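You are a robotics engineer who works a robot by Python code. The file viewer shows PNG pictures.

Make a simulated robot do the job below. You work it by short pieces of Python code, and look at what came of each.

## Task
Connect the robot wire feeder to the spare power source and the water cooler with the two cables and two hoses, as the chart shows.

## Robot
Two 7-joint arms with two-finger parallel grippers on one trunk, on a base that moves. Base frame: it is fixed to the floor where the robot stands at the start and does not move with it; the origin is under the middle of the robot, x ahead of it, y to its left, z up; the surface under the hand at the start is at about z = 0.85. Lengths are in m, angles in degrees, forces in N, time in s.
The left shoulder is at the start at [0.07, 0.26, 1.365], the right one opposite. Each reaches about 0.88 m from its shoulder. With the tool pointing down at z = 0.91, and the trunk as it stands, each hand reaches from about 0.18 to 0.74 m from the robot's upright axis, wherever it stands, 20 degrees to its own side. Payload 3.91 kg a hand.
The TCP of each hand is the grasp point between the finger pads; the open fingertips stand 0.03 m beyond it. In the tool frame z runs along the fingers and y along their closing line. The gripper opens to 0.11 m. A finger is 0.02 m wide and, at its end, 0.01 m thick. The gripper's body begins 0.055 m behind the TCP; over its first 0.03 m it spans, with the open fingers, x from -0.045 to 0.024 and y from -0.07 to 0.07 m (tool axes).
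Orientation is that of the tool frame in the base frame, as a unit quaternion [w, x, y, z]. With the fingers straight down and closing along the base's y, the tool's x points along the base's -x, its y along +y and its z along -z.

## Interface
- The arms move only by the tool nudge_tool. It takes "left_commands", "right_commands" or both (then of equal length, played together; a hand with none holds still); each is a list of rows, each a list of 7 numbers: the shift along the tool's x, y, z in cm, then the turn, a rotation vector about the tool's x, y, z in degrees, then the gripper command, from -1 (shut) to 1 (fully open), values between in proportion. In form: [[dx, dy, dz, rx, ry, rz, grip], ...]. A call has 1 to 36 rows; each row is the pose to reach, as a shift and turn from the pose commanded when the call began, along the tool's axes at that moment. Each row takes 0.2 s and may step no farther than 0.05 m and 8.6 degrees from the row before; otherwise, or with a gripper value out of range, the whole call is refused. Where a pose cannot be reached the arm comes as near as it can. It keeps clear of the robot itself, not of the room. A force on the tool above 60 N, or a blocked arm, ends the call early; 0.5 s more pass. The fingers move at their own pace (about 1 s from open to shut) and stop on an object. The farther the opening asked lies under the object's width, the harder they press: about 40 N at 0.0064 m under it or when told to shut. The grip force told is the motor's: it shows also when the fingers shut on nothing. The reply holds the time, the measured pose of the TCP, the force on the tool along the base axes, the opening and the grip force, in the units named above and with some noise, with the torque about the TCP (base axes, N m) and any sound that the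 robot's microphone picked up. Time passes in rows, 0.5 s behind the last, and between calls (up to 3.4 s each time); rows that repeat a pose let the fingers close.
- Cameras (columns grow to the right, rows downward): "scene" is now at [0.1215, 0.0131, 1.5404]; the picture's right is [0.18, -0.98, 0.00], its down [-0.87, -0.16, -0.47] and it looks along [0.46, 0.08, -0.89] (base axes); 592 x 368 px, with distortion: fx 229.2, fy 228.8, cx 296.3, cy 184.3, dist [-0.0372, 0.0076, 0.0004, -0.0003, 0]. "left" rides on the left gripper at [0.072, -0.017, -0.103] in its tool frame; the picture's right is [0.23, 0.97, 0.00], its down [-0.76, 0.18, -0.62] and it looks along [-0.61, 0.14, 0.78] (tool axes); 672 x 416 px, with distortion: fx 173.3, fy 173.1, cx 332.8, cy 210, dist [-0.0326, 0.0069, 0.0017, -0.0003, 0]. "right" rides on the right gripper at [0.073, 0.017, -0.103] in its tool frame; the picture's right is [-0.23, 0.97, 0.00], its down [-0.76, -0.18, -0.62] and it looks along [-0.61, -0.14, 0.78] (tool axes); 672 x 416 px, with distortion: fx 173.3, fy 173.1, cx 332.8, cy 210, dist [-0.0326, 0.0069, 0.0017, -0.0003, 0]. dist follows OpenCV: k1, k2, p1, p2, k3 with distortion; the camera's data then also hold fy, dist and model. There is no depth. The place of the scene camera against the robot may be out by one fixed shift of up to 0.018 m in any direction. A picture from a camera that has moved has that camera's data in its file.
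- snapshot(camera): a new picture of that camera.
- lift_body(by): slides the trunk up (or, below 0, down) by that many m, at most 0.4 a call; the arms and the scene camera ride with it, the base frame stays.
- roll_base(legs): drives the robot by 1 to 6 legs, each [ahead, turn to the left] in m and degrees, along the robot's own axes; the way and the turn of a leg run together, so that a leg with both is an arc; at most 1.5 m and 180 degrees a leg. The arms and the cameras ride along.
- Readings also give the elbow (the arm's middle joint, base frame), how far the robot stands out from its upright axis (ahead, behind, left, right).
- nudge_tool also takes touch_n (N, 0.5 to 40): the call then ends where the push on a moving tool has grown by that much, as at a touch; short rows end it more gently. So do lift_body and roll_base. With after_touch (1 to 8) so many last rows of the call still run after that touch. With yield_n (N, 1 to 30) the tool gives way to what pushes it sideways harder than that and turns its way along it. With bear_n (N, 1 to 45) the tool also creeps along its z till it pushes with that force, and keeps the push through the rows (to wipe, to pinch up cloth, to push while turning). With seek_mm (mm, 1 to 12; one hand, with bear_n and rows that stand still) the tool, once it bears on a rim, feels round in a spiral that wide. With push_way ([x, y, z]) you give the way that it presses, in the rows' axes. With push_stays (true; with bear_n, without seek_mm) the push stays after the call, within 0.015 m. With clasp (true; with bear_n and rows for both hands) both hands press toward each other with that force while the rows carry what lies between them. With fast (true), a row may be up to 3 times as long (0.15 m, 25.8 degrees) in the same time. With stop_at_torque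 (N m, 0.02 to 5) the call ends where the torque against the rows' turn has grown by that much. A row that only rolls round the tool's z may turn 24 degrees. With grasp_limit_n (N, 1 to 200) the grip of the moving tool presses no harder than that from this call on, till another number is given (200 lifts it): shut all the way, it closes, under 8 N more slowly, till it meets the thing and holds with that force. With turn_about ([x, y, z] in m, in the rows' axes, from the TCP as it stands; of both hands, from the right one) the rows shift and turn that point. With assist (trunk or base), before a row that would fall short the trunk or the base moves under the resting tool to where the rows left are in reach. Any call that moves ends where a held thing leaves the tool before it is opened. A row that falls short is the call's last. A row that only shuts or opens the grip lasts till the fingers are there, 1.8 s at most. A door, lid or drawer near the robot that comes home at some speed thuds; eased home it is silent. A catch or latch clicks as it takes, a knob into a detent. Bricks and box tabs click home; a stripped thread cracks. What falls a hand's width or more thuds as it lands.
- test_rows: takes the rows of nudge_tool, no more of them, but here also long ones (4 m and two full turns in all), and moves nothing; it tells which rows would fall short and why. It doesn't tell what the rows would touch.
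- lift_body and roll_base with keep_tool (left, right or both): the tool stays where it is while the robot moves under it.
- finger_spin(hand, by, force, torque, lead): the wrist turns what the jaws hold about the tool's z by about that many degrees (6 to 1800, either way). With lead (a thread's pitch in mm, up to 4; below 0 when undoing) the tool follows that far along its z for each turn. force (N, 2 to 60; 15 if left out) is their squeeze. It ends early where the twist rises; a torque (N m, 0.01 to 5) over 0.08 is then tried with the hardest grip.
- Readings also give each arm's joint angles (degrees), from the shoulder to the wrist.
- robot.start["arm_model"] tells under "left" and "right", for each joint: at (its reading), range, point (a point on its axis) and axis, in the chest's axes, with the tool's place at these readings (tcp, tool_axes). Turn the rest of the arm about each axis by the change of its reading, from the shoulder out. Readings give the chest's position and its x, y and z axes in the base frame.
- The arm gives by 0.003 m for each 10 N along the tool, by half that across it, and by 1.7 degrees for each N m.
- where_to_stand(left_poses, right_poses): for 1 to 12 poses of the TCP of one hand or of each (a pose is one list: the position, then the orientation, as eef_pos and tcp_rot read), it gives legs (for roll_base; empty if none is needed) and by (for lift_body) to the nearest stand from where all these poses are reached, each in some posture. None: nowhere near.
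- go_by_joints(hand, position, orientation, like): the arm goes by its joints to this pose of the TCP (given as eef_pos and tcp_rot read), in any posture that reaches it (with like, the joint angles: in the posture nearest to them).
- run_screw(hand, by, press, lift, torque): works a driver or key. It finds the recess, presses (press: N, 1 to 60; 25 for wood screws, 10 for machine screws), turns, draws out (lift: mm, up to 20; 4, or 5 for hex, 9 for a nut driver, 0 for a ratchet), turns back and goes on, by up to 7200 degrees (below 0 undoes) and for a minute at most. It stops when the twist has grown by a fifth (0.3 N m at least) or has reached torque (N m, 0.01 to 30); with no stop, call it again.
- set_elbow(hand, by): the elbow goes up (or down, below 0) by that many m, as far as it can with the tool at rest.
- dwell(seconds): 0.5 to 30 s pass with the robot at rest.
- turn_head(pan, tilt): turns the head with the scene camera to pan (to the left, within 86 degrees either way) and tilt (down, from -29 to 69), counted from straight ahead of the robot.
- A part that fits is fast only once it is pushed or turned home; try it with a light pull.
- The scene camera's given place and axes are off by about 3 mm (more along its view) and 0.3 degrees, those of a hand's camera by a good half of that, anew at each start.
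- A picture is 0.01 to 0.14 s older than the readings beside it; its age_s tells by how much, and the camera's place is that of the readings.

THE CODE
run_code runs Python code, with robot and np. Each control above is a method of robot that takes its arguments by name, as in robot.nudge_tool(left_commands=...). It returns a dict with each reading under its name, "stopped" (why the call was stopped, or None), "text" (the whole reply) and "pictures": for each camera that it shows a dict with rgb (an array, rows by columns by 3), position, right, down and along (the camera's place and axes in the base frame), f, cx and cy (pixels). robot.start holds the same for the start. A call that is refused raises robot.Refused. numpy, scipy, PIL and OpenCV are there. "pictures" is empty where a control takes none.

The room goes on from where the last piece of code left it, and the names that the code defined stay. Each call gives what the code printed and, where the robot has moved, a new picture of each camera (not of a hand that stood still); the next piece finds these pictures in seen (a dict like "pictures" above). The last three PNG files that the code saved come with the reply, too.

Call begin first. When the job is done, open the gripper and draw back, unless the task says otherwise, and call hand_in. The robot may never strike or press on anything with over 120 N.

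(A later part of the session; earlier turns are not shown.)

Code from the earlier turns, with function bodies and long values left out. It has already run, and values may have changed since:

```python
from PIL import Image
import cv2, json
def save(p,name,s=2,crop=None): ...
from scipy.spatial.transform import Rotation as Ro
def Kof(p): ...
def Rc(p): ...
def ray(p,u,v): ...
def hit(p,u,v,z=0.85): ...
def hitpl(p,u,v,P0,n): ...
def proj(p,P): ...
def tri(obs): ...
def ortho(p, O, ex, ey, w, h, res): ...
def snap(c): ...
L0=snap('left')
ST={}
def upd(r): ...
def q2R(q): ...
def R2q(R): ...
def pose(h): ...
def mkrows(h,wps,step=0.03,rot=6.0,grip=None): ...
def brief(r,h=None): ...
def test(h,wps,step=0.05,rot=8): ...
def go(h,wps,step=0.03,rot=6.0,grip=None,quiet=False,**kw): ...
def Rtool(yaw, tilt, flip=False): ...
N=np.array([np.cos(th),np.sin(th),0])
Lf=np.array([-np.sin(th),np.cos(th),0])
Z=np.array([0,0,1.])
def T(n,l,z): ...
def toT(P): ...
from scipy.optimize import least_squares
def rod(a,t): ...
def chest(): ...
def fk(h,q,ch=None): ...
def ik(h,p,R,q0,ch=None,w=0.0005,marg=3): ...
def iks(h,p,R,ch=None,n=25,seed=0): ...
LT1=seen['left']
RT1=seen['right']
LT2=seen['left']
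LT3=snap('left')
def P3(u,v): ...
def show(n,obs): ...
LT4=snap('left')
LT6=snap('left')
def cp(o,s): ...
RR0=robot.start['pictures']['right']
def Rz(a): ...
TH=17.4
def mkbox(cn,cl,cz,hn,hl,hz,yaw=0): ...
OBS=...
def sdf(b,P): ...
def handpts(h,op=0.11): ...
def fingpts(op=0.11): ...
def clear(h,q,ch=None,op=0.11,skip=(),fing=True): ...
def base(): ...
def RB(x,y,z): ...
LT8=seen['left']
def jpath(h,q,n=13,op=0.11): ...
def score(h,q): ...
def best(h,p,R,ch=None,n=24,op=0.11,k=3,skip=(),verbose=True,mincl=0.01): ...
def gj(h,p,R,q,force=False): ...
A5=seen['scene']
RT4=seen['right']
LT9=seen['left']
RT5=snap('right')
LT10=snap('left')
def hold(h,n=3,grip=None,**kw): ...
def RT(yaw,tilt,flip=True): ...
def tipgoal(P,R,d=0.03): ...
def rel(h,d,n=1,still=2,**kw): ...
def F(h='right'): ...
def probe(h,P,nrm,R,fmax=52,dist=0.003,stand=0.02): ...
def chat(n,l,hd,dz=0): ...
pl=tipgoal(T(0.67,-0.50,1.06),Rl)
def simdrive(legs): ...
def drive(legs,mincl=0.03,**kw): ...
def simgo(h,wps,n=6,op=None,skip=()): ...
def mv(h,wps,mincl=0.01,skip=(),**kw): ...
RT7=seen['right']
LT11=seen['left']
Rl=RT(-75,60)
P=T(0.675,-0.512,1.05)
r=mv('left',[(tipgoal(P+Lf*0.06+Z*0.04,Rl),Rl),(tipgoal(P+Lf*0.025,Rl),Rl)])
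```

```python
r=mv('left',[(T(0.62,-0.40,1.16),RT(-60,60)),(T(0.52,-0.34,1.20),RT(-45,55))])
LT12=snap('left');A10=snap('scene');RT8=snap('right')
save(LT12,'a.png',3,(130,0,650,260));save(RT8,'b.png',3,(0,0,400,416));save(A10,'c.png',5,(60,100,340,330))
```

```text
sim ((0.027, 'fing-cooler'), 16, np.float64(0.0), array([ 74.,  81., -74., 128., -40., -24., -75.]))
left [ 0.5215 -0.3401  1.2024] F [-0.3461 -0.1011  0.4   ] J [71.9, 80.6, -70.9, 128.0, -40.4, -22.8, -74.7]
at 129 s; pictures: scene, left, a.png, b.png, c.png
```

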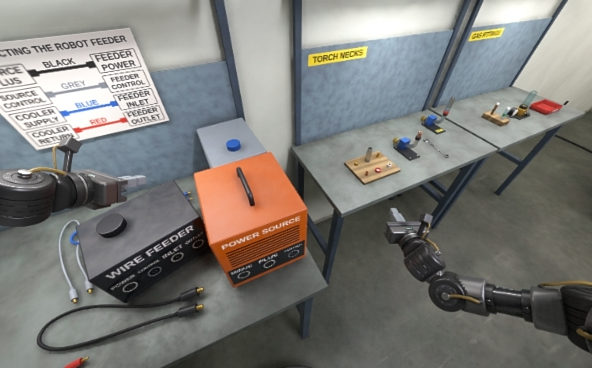

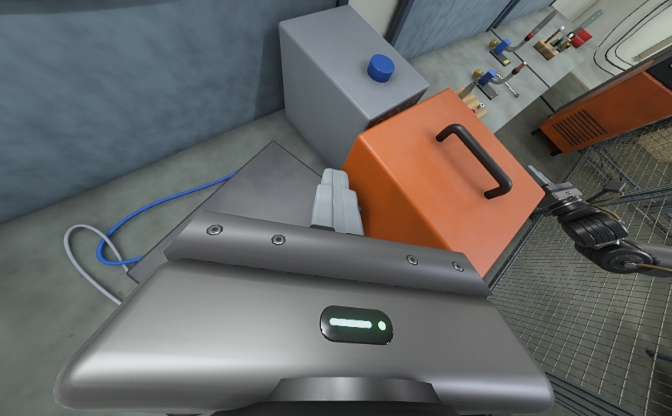

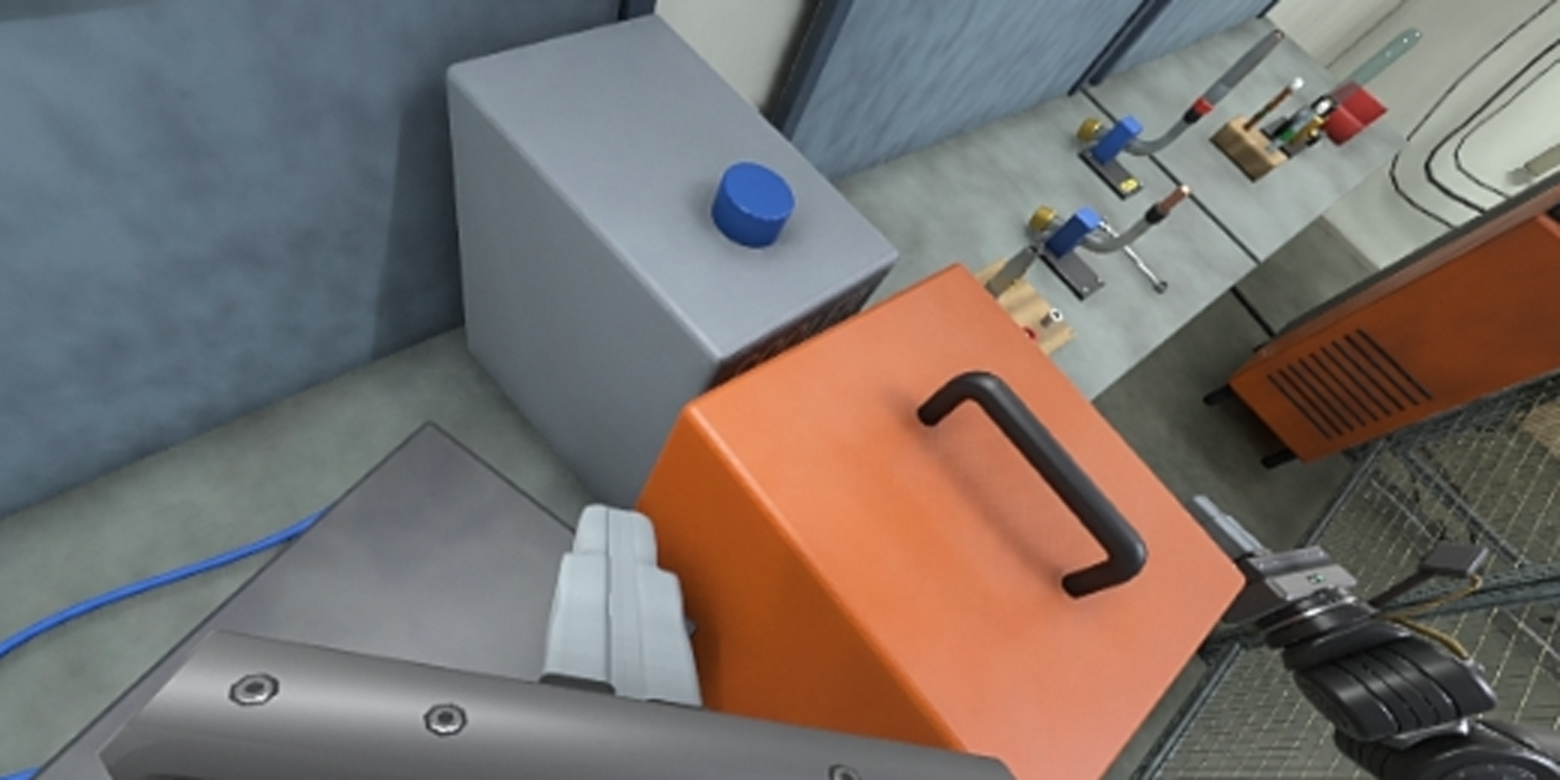

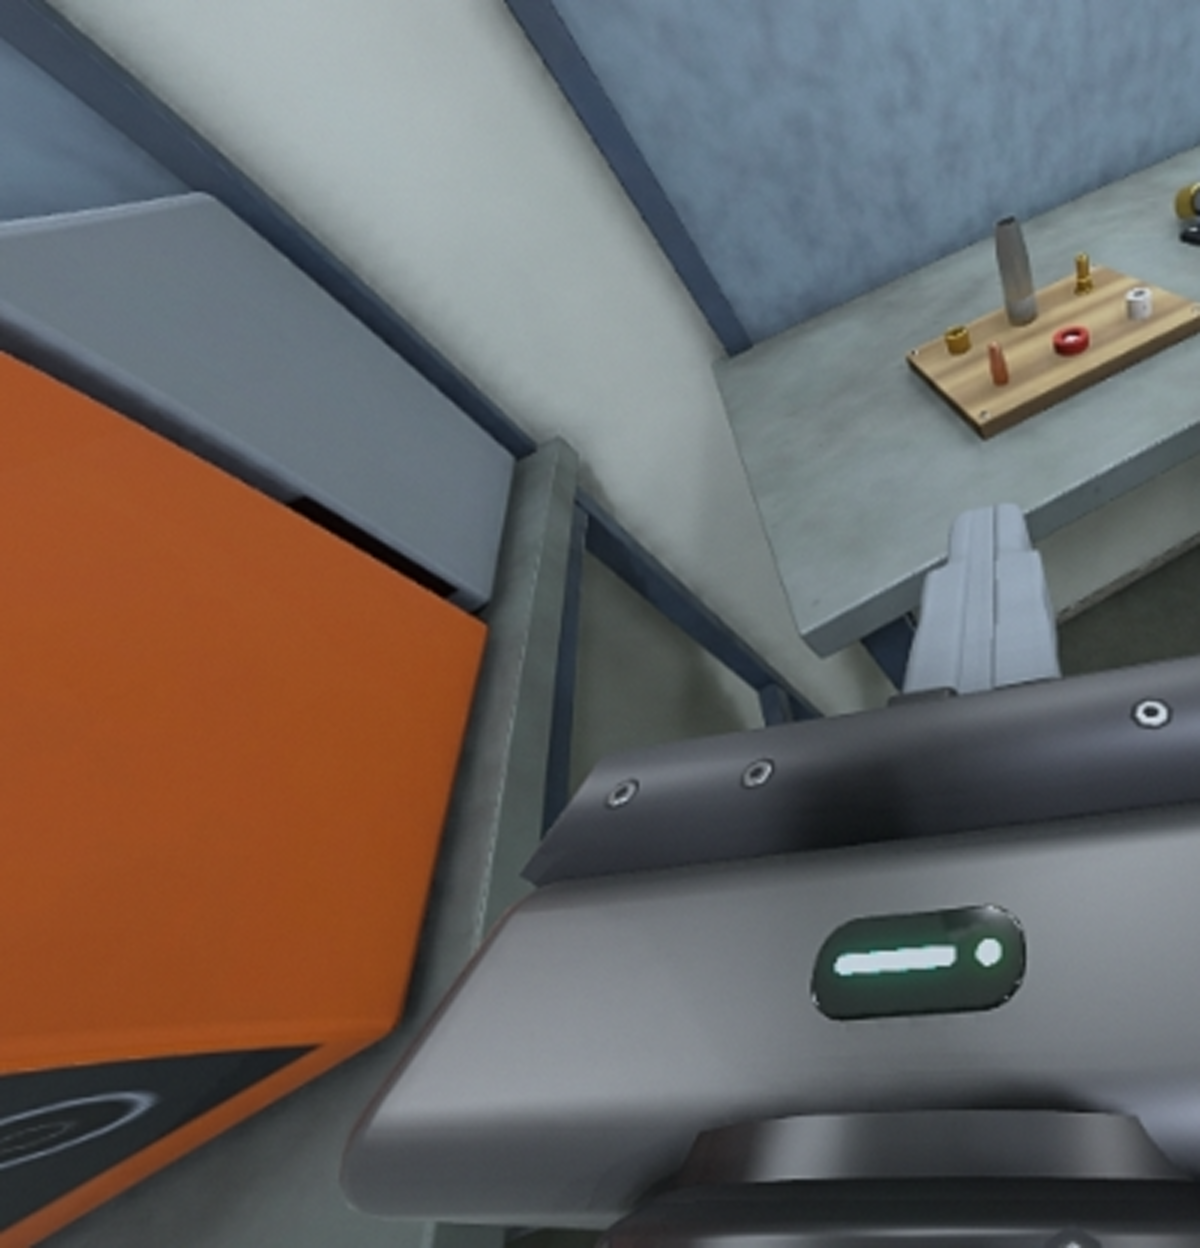

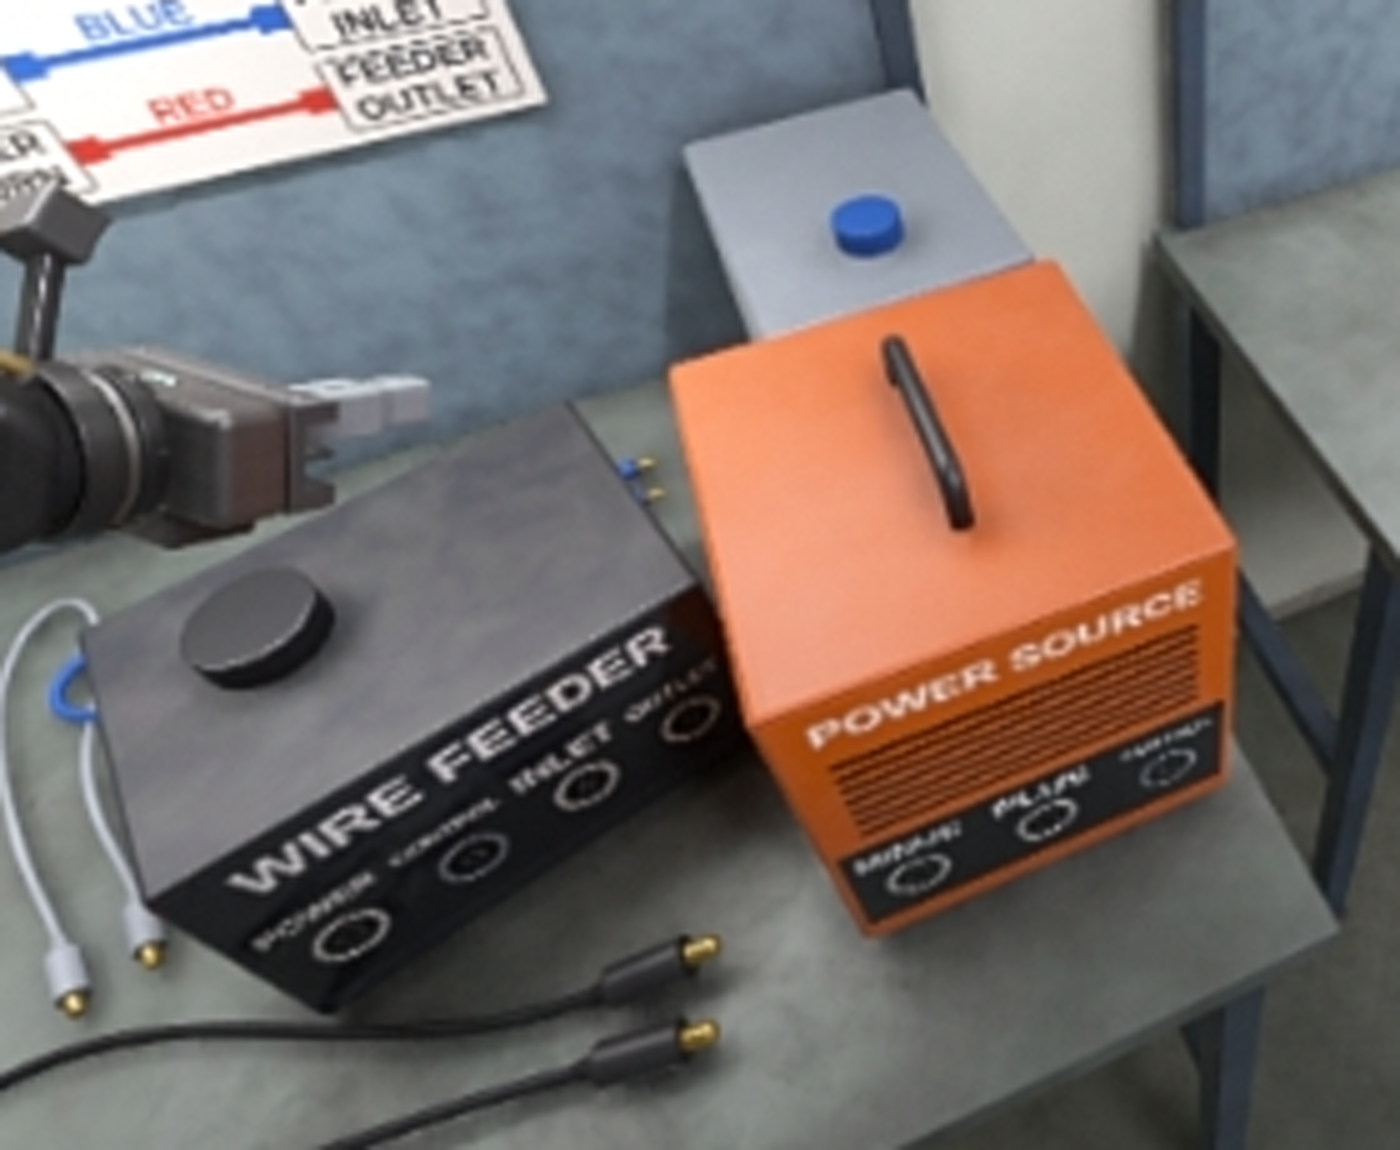

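```python
from scipy.ndimage import map_coordinates, gaussian_filter
# box: [cn,cl,yaw,hn,hl,ztop]
def corners(b):
    R=Rz(TH+b[2]);c=T(b[0],b[1],0)
    return {k:c+R@np.array([sn*b[3],sl*b[4],0]) for k,(sn,sl) in dict(FL=(-1,1),FR=(-1,-1),BR=(1,-1),BL=(1,1)).items()}
def bedges(b,cam):
    C=corners(b);ks=['FL','FR','BR','BL'];E=[]
    cen=T(b[0],b[1],0);vis={}
    for i in range(4):
        a,c=C[ks[i]],C[ks[(i+1)%4]];m=(a+c)/2;vis[i]=(np.r_[cam[:2],0]-m)@(m-cen)>0
    for i in range(4):
        a,c=C[ks[i]],C[ks[(i+1)%4]]
        if cam[2]>b[5] or vis[i]: E.append((a+Z*b[5],c+Z*b[5]))
        if vis[i]: E.append((a+Z*0.85,c+Z*0.85))
        if vis[i] or vis[(i-1)%4]: E.append((a+Z*0.85,a+Z*b[5]))
    return E
def drawbox(p,bs,s=3,crop=None):
    im=cv2.resize(p['rgb'],None,fx=s,fy=s,interpolation=cv2.INTER_CUBIC).copy()
    for b in bs:
        for a,c in bedges(b,np.array(p['position'])):
            uv=proj(p,a+(c-a)*np.linspace(0,1,25)[:,None])
            for u,v in uv:
                if u>-100: cv2.circle(im,(int((u+.5)*s),int((v+.5)*s)),1,(0,255,0),-1)
    if crop: im=im[crop[1]*s:crop[3]*s,crop[0]*s:crop[2]*s]
    return im
def occl(P,cam,others):
    m=np.zeros(len(P),bool)
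    for b in others:
        bb=mkbox(b[0],b[1],(0.85+b[5])/2,b[3],b[4],(b[5]-0.85)/2,b[2])
        for t in np.linspace(0.02,0.98,40): m|=sdf(bb,P+(cam-P)*t)<0.004
    return m
def handmask(p,uv):
    if p['rgb'].shape[1]!=672: return np.zeros(len(uv),bool)
    return uv[:,1]>(200 if True else 0)
def fitbox(b,pics,free=(0,1,2),others=(),rad=(4,3,2),verbose=True):
    b=np.array(b,float);free=list(free)
    for rr in rad:
        obs=[]
        for p in pics:
            cam=np.array(p['position']);im=gaussian_filter(p['rgb'].astype(float),(0.6,0.6,0));H,W=im.shape[:2]
            for ei,(a,c) in enumerate(bedges(b,cam)):
                ts=np.linspace(0.08,0.92,16);P=a+(c-a)*ts[:,None];uv=proj(p,P);uv2=proj(p,P+(c-a)*0.01)
                ok=(uv[:,0]>6)&(uv[:,0]<W-6)&(uv[:,1]>6)&(uv[:,1]<H-6)&~occl(P,cam,others)&~handmask(p,uv)
                for j in np.where(ok)[0]:
                    d=uv2[j]-uv[j];d/=np.linalg.norm(d)+1e-9;nn=np.array([-d[1],d[0]]);ss=np.arange(-rr,rr+.01,.25)
                    pr=np.array([map_coordinates(im[...,k],(uv[j][None]+ss[:,None]*nn)[:,::-1].T,order=1) for k in range(3)])
                    g=np.linalg.norm(np.gradient(pr,axis=1),axis=0);k=g.argmax()
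                    if 0<k<len(ss)-1 and g[k]>2.0:
                        loc=Rz(TH+b[2]).T@(P[j]-T(b[0],b[1],0));obs.append((p,np.array([loc[0]/b[3],loc[1]/b[4],(loc[2]-.85)/(b[5]-.85)]),uv[j]+ss[k]*nn,nn))
        grp={}
        for o in obs: grp.setdefault(id(o[0]),[]).append(o)
        grp=[(g[0][0],np.array([o[1] for o in g]),np.array([o[2] for o in g]),np.array([o[3] for o in g])) for g in grp.values()]
        def f(x):
            bb=b.copy();bb[free]=x;R=Rz(TH+bb[2]);res=[]
            for p,Lc,UV,NN in grp:
                P=(Lc*np.array([bb[3],bb[4],bb[5]-.85])+np.array([0,0,.85]))@R.T+T(bb[0],bb[1],0)
                res.append(((proj(p,P)-UV)*NN).sum(1))
            return np.concatenate(res)
        s=least_squares(f,b[free],loss='cauchy',f_scale=0.7,x_scale=np.array([.01,.01,3,.01,.01,.01])[free]);b[free]=s.x
    if verbose: print(b.round(4),'n',len(s.fun),'med',np.median(abs(s.fun)).round(2))
    return b
F0=[0.564,-0.271,17.8,0.107,0.147,1.02];S0b=[0.461,-0.595,0,0.133,0.126,1.11];C0=[0.77,-0.60,0,0.14,0.09,1.096]
F0=fitbox(F0,[L0,LT1,LT2,LT3,LT6,RT1,LT9,LT10,RT4],range(6),[S0b])
S0b=fitbox(S0b,[RR0,LT2,LT3,LT4,LT6,LT8,LT9,LT10,RT4,RT5,LT11,LT12],range(6),[F0])
C0=fitbox(C0,[L0,LT3,LT4,LT11,RT7],range(6),[F0,S0b])
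Image.fromarray(drawbox(LT3,[F0,S0b,C0],3,(100,0,550,260))).save('a.png')
Image.fromarray(drawbox(LT12,[F0,S0b,C0],3,(130,0,650,300))).save('b.png')
Image.fromarray(drawbox(A5,[F0,S0b,C0],6,(200,70,420,220))).save('c.png')
```

```text
[ 0.563  -0.2697 16.9989  0.107   0.1476  1.0251] n 467 med 0.45
[ 0.4623 -0.5913  0.1564  0.1349  0.1246  1.1124] n 383 med 0.64
[ 0.7575 -0.604  -0.6531  0.1338  0.0952  1.0965] n 310 med 0.47
at 129 s; pictures: a.png, b.png, c.png
```

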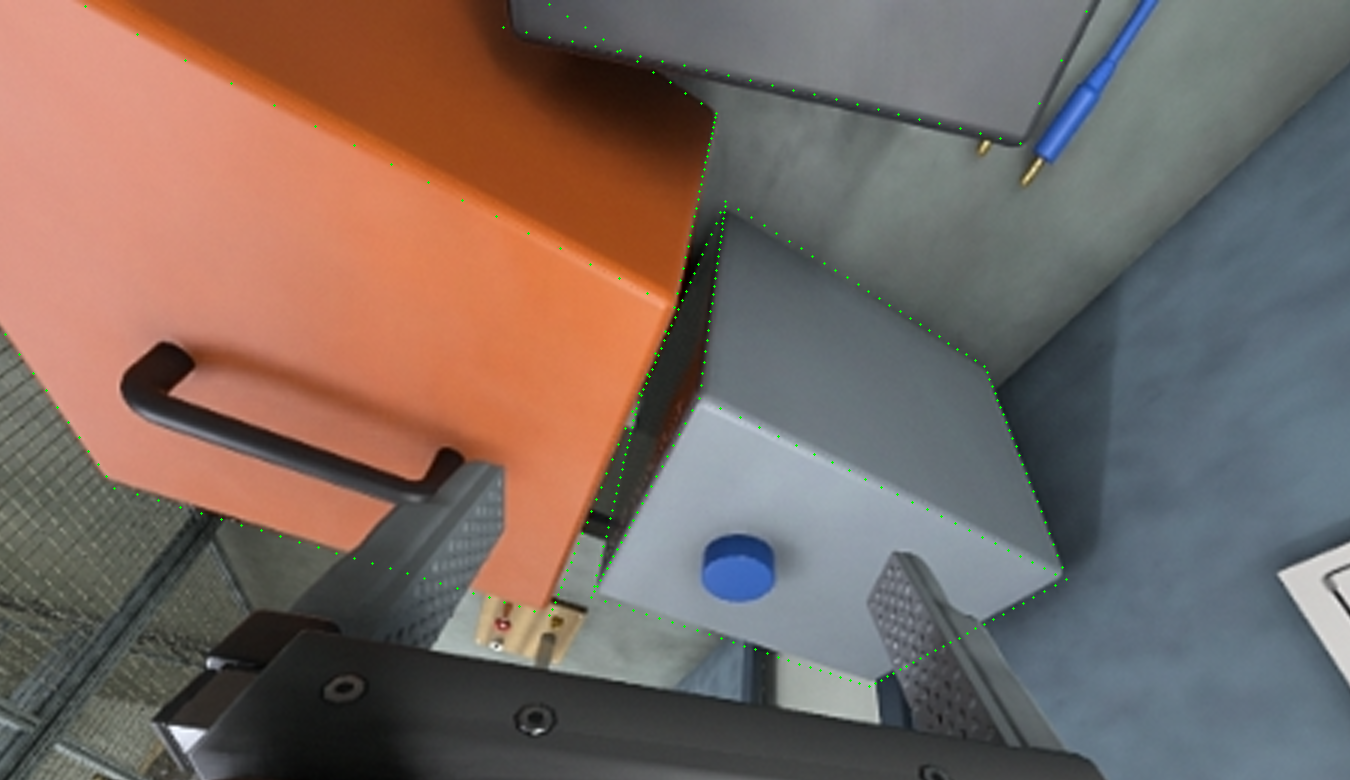

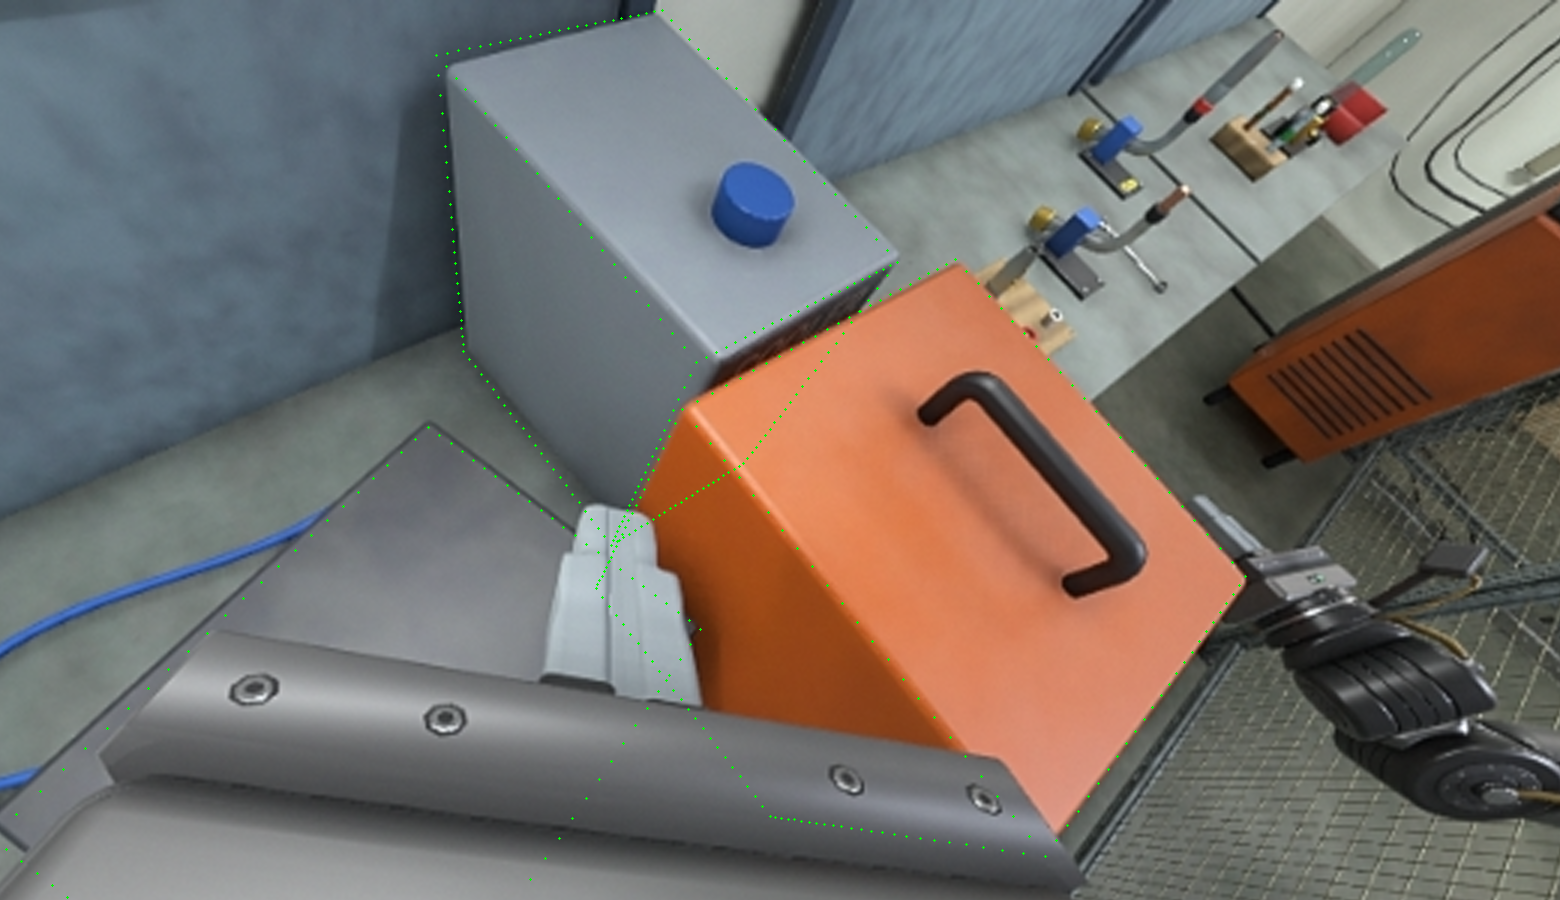

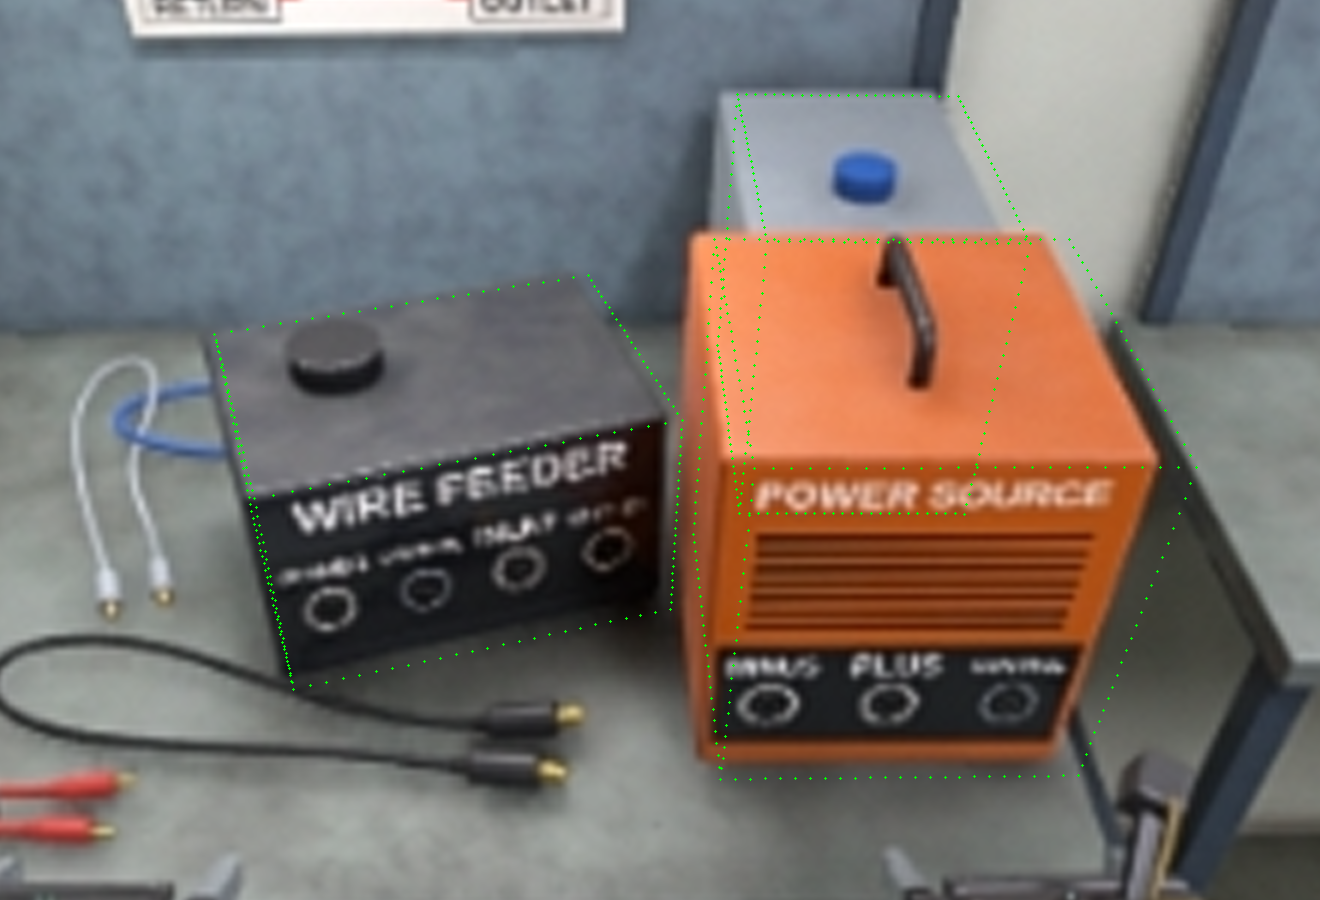

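```python
BX=dict(feeder=F0.copy(),source=S0b.copy(),cooler=C0.copy());BX0={k:v.copy() for k,v in BX.items()}
def setbox(k,b):
    BX[k]=np.array(b,float);b=BX[k];R=Rz(b[2])
    OBS[k]=mkbox(b[0],b[1],(0.85+b[5])/2,b[3],b[4],(b[5]-.85)/2,b[2])
    if k=='source': OBS['handle']=mkbox(b[0],b[1],1.13,0.07,0.01,0.022,b[2])
    if k=='cooler': o=R@np.array([-0.075,0,0]);OBS['cap']=mkbox(b[0]+o[0],b[1]+o[1],1.107,0.022,0.022,0.012)
    if k=='feeder': o=R@np.array([0.02,0.063,0]);OBS['knob']=mkbox(b[0]+o[0],b[1]+o[1],1.035,0.032,0.032,0.012)
for k in BX: setbox(k,BX[k])
setbox('cooler',fitbox(C0+np.array([0,-0.005,2,0,0,0]),[LT12,RT8],others=[F0,S0b]))
setbox('feeder',fitbox(F0,[LT12,LT11],others=[S0b]))
P=T(0.345,-0.467,1.09)
for yaw,tl in[(-85,75),(-75,75),(-85,60),(-95,55)]:
    Rl=RT(yaw,tl);print(yaw,tl,simgo('left',[(tipgoal(P+Lf*0.06+Z*0.04,Rl),Rl),(tipgoal(P+Lf*0.025,Rl),Rl)]))
```

```text
[ 0.754  -0.6091  1.7028  0.1338  0.0952  1.0965] n 136 med 0.62
[ 0.5706 -0.2698 16.0053  0.107   0.1476  1.0251] n 33 med 0.34
-85 75 ((0.022, 'fing-source'), 9, np.float64(0.0), array([  46.,   78.,  -91.,  131.,   10.,    5., -128.]))
-75 75 ((0.02, 'fing-source'), 4, np.float64(0.0), array([  41.,   77.,  -94.,  136.,   21.,   -7., -132.]))
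-85 60 ((0.019, 'fing-source'), 4, np.float64(0.0), array([  54.,   78.,  -84.,  136.,  -13.,   -8., -115.]))
-95 55 ((0.018, 'fing-source'), 9, np.float64(0.0), array([  59.,   75.,  -80.,  132.,  -28.,    1., -114.]))
at 129 s; pictures: none, as the robot has not moved
```

```python
r=drive([[-0.10,0]])
Rl=RT(-90,70)
r=mv('left',[(tipgoal(P+Lf*0.06+Z*0.04,Rl),Rl),(tipgoal(P+Lf*0.025,Rl),Rl)])
if r:
    p=tipgoal(P+Lf*0.02,Rl)
    r=go('left',[(p-Lf*0.04,Rl)],step=0.002,touch_n=4,quiet=True)
    p0=pose('left')[0];print('contact tip',toT(p0+Rl[:,2]*0.03))
    d=-Lf*np.cos(0.45)-N*np.sin(0.45)
    r=rel('left',d*0.012,n=4);print(toT(pose('left')[0]),F('left'),r['stopped'])
    for i in range(14):
        f=np.linalg.norm(F('left'))
        if f>51 or r['stopped'] or (pose('left')[0]-p0)@(-Lf)>0.003: break
        r=rel('left',d*(0.004 if f<40 else 0.002),n=2)
        print(toT(pose('left')[0]),F('left'),r['stopped'])
    r=rel('left',-d*0.05,n=4);print(toT(pose('left')[0]),F('left'),r['stopped'])
```

```text
sim ((0.127, 'left', 'fing-source', array([-0.13, -0.45,  0.  ]), -26), array([-0.21 , -0.414,  0.   ]), -25.7)
base [-0.2083 -0.4154  0.    ] -25.6 None
sim ((0.021, 'fing-source'), 17, np.float64(0.0), array([  55.,   68.,  -80.,  114.,  -11.,   13., -118.]))
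left [ 0.3421 -0.4143  1.1017] F [-0.1139 -0.6979 -0.2   ] J [53.0, 68.1, -78.0, 114.5, -11.6, 12.3, -118.3]
left p [0.4558, -0.307, 1.1005] F [-1.0, 3.0, -0.1] T [-0.01, 0.02, 0.0] open 0.0 30.8 J [55.1, 65.8, -80.3, 114.0, -11.0, 10.4, -117.8] elb [0.2283, 0.099, 1.2679]
  stopped: stopped in row 12 (left hand): the force on the tool changed by as much as was asked; the commanded pose now lies on the row's line, as far along as the tool got | ["left joints allow a turn about the tool's z of: [50.0, -290.0]", "stopped in row 12 (left hand): the force on the tool changed by as much as was asked; the commanded pose now lies on the row's line, as far along as the tool got"]
contact tip [ 0.3431 -0.4574  1.0902]
[ 0.3427 -0.4293  1.1005] [ 6.0705 19.3711  1.    ] None
[ 0.3426 -0.4294  1.1005] [ 9.2847 25.2803  2.2   ] None
[ 0.343  -0.4293  1.0998] [11.1216 32.1451  2.7   ] None
[ 0.3429 -0.4294  1.0998] [12.5997 37.8649  2.9   ] None
[ 0.3428 -0.4294  1.0998] [12.7334 40.9668  3.4   ] None
[ 0.3427 -0.4293  1.0999] [14.0764 41.9083  2.4   ] None
[ 0.3426 -0.4294  1.0998] [14.616  45.3022  5.    ] None
[ 0.3427 -0.4294  1.0999] [15.244  47.3061  4.3   ] None
[ 0.3399 -0.4326  1.102 ] [14.2938 52.6341  3.8   ] None
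[ 0.3377 -0.4319  1.1023] [ 5.3199 20.6543 -3.2   ] stopped in row 1 (left hand): the force on the tool passed its limit at 78 N (the readings are from after the stop); the commanded pose is now the measured one
at 146 s; hardest force stop 78 N; pictures: scene, right, left
```

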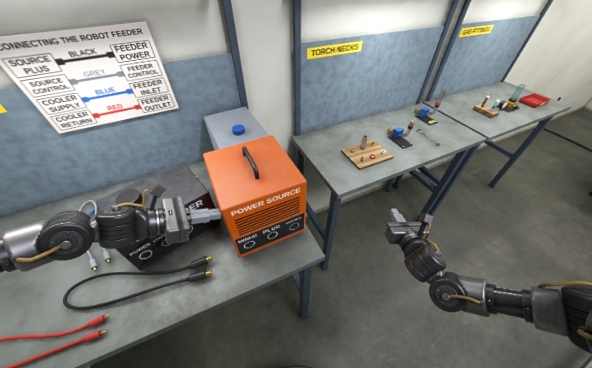

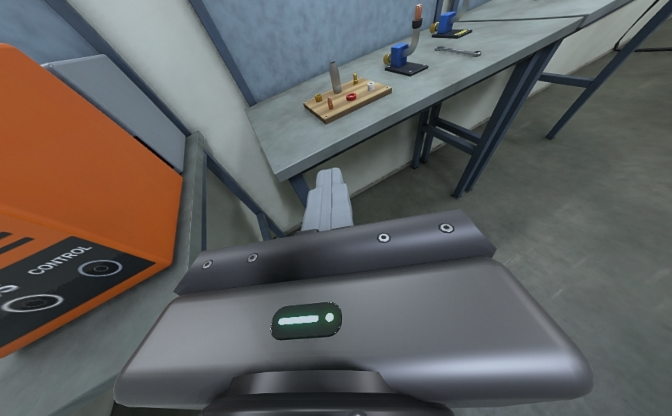

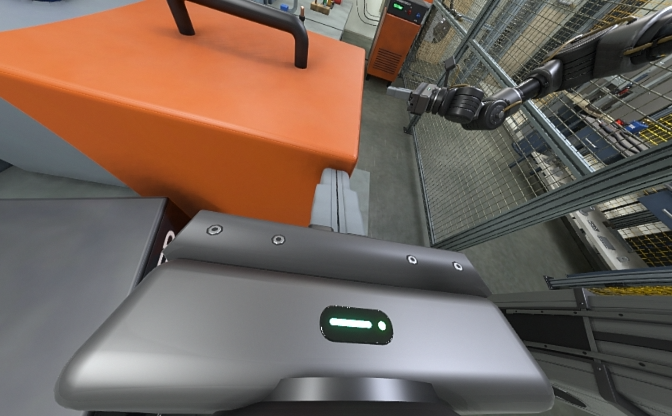

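```python
print(ST['left_joint angles'],ST['chest position'],ST['robot x, y, heading'])
r=rel('left',Lf*0.05,n=5);print(toT(pose('left')[0]),F('left'),r['stopped'])
r=go('left',[(p-Lf*0.04,Rl)],step=0.002,touch_n=4,quiet=True)
print('contact tip',toT(pose('left')[0]+Rl[:,2]*0.03))
r=rel('left',Lf*0.06+Z*0.06,n=5)
LT13=snap('left');RT9=snap('right')
fitbox(BX['source'],[LT13,RT9],others=[BX['feeder']])
Image.fromarray(drawbox(LT13,BX.values(),3,(0,0,500,260))).save('a.png')
Image.fromarray(drawbox(RT9,BX.values(),3,(0,0,300,400))).save('b.png')
```

```text
[54.7, 66.0, -79.6, 116.8, -11.7, 5.1, -116.4] [-0.0764, -0.4573, 1.3667] [-0.0744, -0.4587, -8.1]
[ 0.3386 -0.3923  1.102 ] [ 0.4529 -0.5611  1.1   ] None
left p [0.4542, -0.3098, 1.0996] F [-0.9, 1.0, 0.3] T [0.0, -0.01, -0.01] open 0.0 0.1 J [53.7, 65.3, -78.5, 114.5, -11.9, 9.0, -117.6] elb [0.2255, 0.0977, 1.2631]
  stopped: stopped in row 24 (left hand): the force on the tool changed by as much as was asked; the commanded pose now lies on the row's line, as far along as the tool got | ["left joints allow a turn about the tool's z of: [50.0, -290.0]", 'stops so far: 1, the hardest at 78 N', "stopped in row 24 (left hand): the force on the tool changed by as much as was asked; the commanded pose now lies on the row's line, as far along as the tool got"]
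contact tip [ 0.3408 -0.4596  1.0893]
[ 0.4625 -0.5946 -0.1443  0.1349  0.1246  1.1124] n 86 med 0.35
at 154 s; pictures: scene, left, a.png, b.png
```

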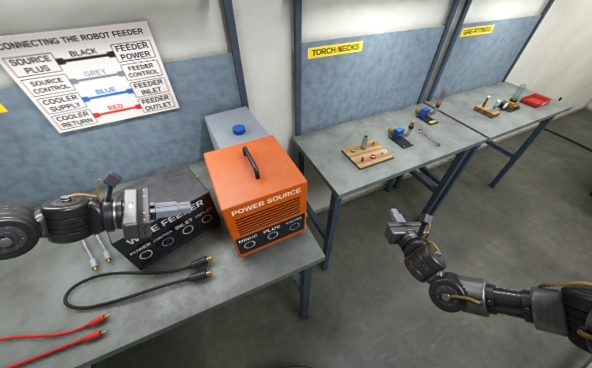

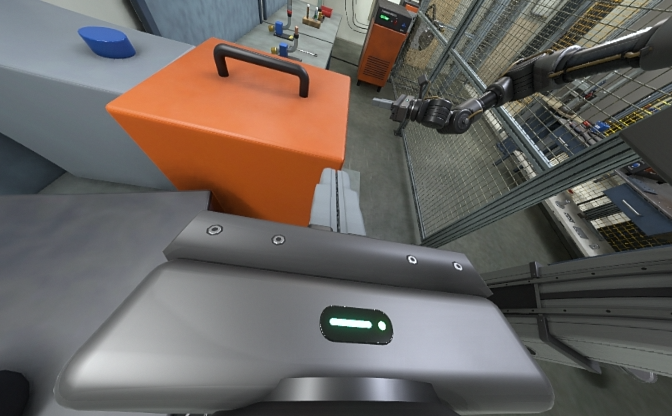

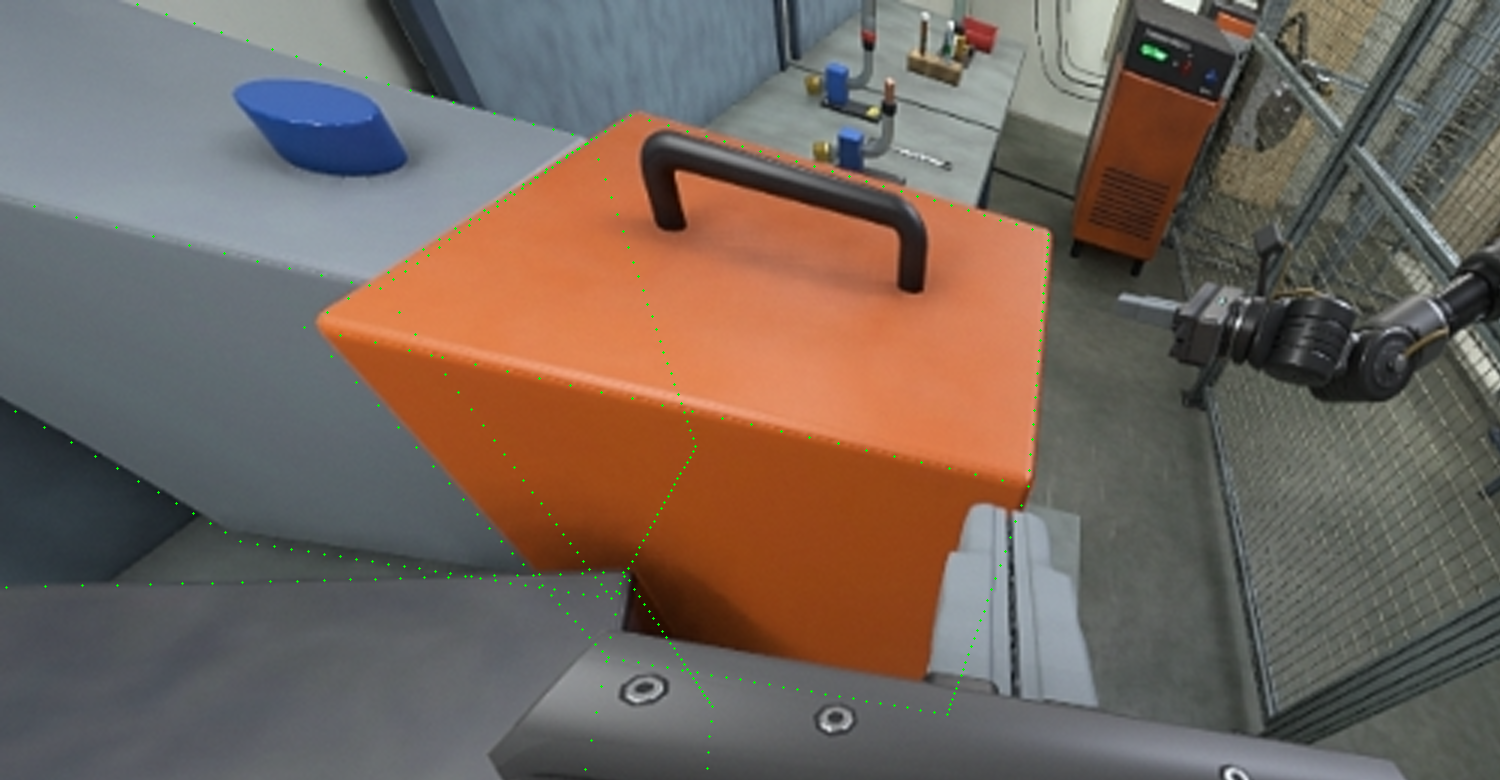

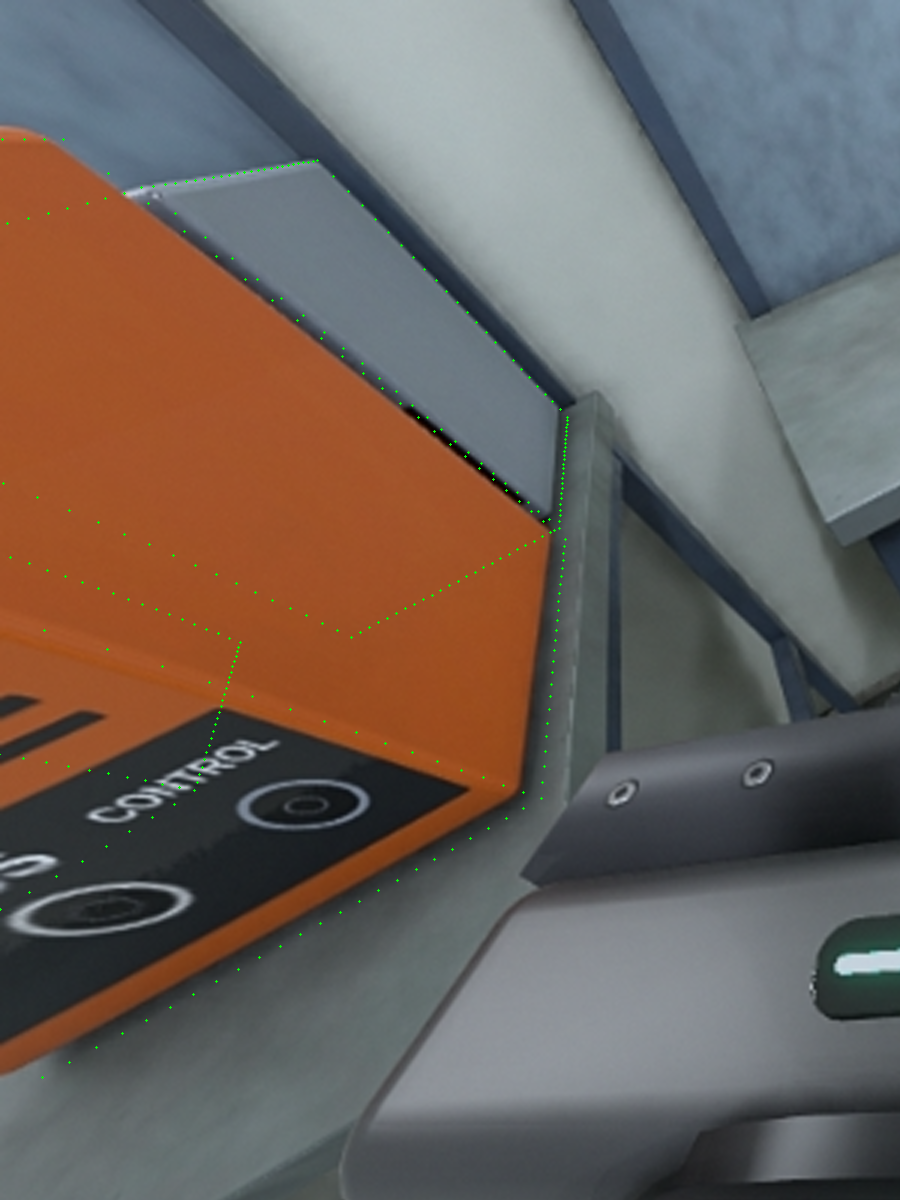

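```python
b,a=base()
Rr=RT(20,80)
r=mv('right',[(T(0.17,-0.86,0.93),Rr),(T(0.17,-0.80,0.83),RT(25,105))],skip=())
RT10=snap('right');print(toT(RT10['position']));save(RT10,'a.png',3,(0,0,500,260))
```

```text
sim ((0.056, 'fing-table'), 13, np.float64(0.0), array([  19.,   13.,  -57.,   26.,   37.,   73., -123.]))
right [ 0.1686 -0.7986  0.8295] F [0.2806 0.2265 0.1   ] J [20.0, 11.0, -57.1, 20.7, 41.5, 76.0, -118.4]
[ 0.0696 -0.8646  0.8746]
at 158 s; pictures: scene, right, a.png
```

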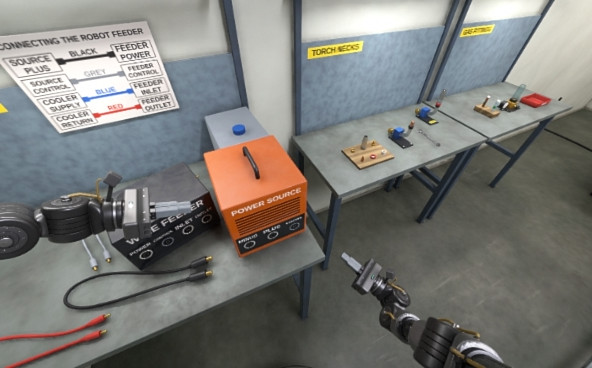

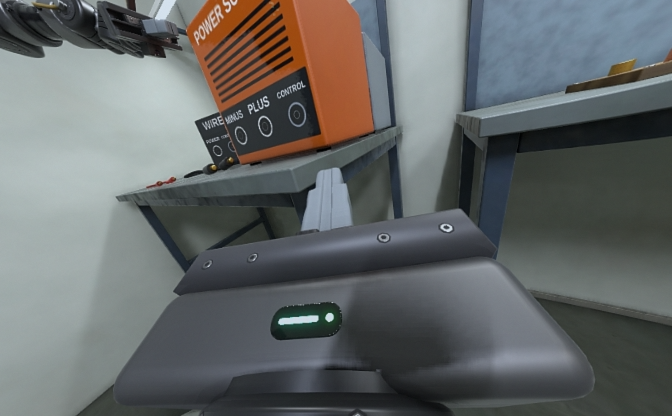

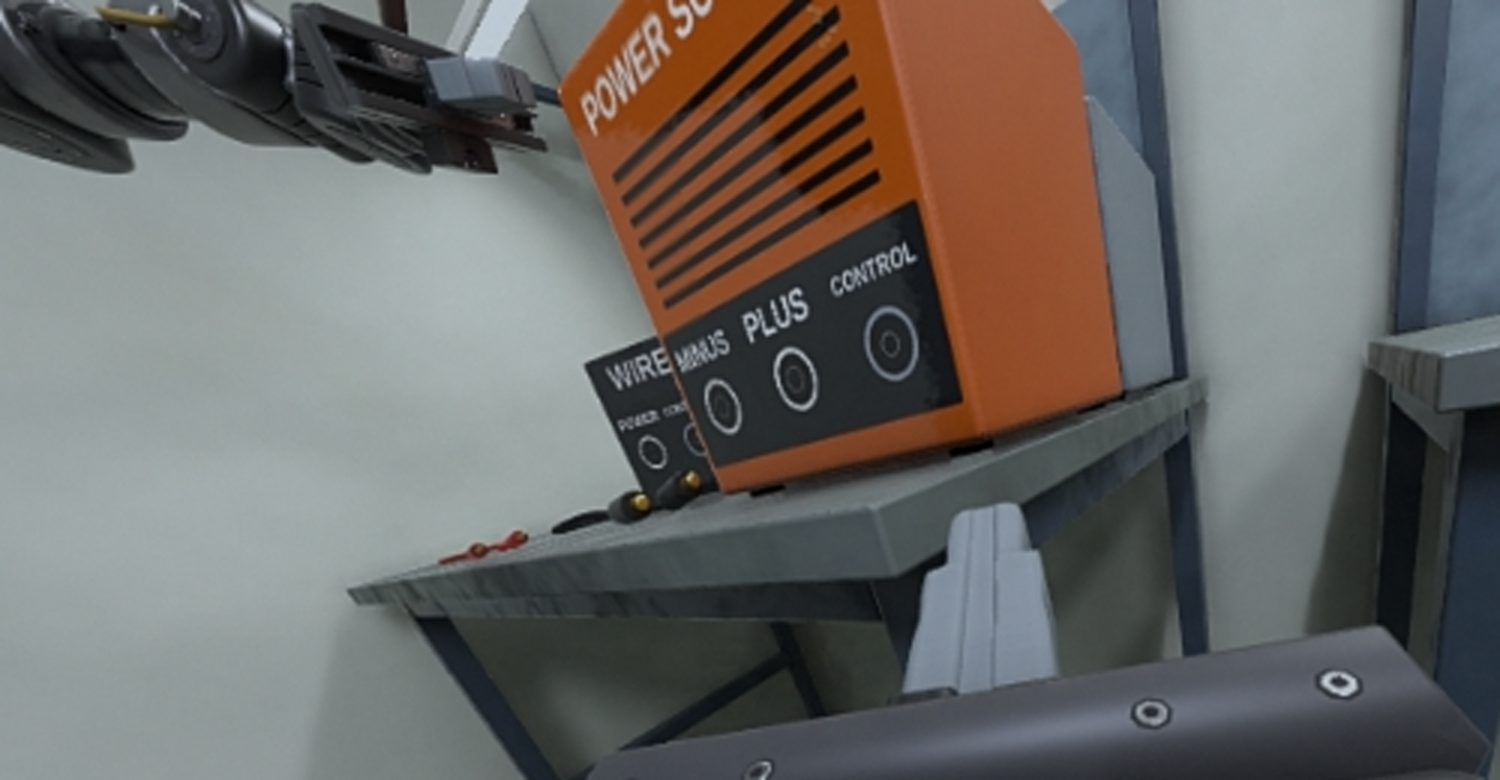

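```python
for uv in[(972,452),(766,494)]: print('foot',toT(hitpl(RT10,*cp((0,0),3)(*uv),T(0.348,0,0),N)))
b,a=base()
r=mv('right',[(T(0.15,-0.88,0.95),RT(10,85)),(RB(0.60,-0.28,1.23),Rtool(a,75,True))])
r=mv('left',[(RB(0.58,0.26,1.23),Rtool(a-20,70,True))])
print(simdrive([[0,65],[-0.16,0],[0,-40]]))
```

```text
foot [ 0.348  -0.6876  0.8551]
foot [ 0.348  -0.4867  0.8551]
sim ((0.07, 'fing-table'), 15, np.float64(0.0), array([ 59.,  55., -65., 129., -16., -71., -89.]))
right [ 0.2116 -0.9293  1.2323] F [ 0.4301  0.7036 -1.2   ] J [71.5, 58.1, -82.4, 128.7, -8.1, -70.5, -85.9]
sim ((0.069, 'fing-source'), 15, np.float64(0.0), array([ 69.,  63., -72., 129., -26., -45., -81.]))
left [ 0.4284 -0.4302  1.2313] F [-0.1126  0.9784 -0.3   ] J [69.0, 62.7, -71.5, 128.6, -26.3, -44.0, -80.7]
((0.049, 'right', 'hand-handle', array([-0.21, -0.42,  0.  ]), 18), array([-0.332, -0.517,  0.   ]), -0.3999999999999524)
at 164 s; pictures: scene, right, left
```

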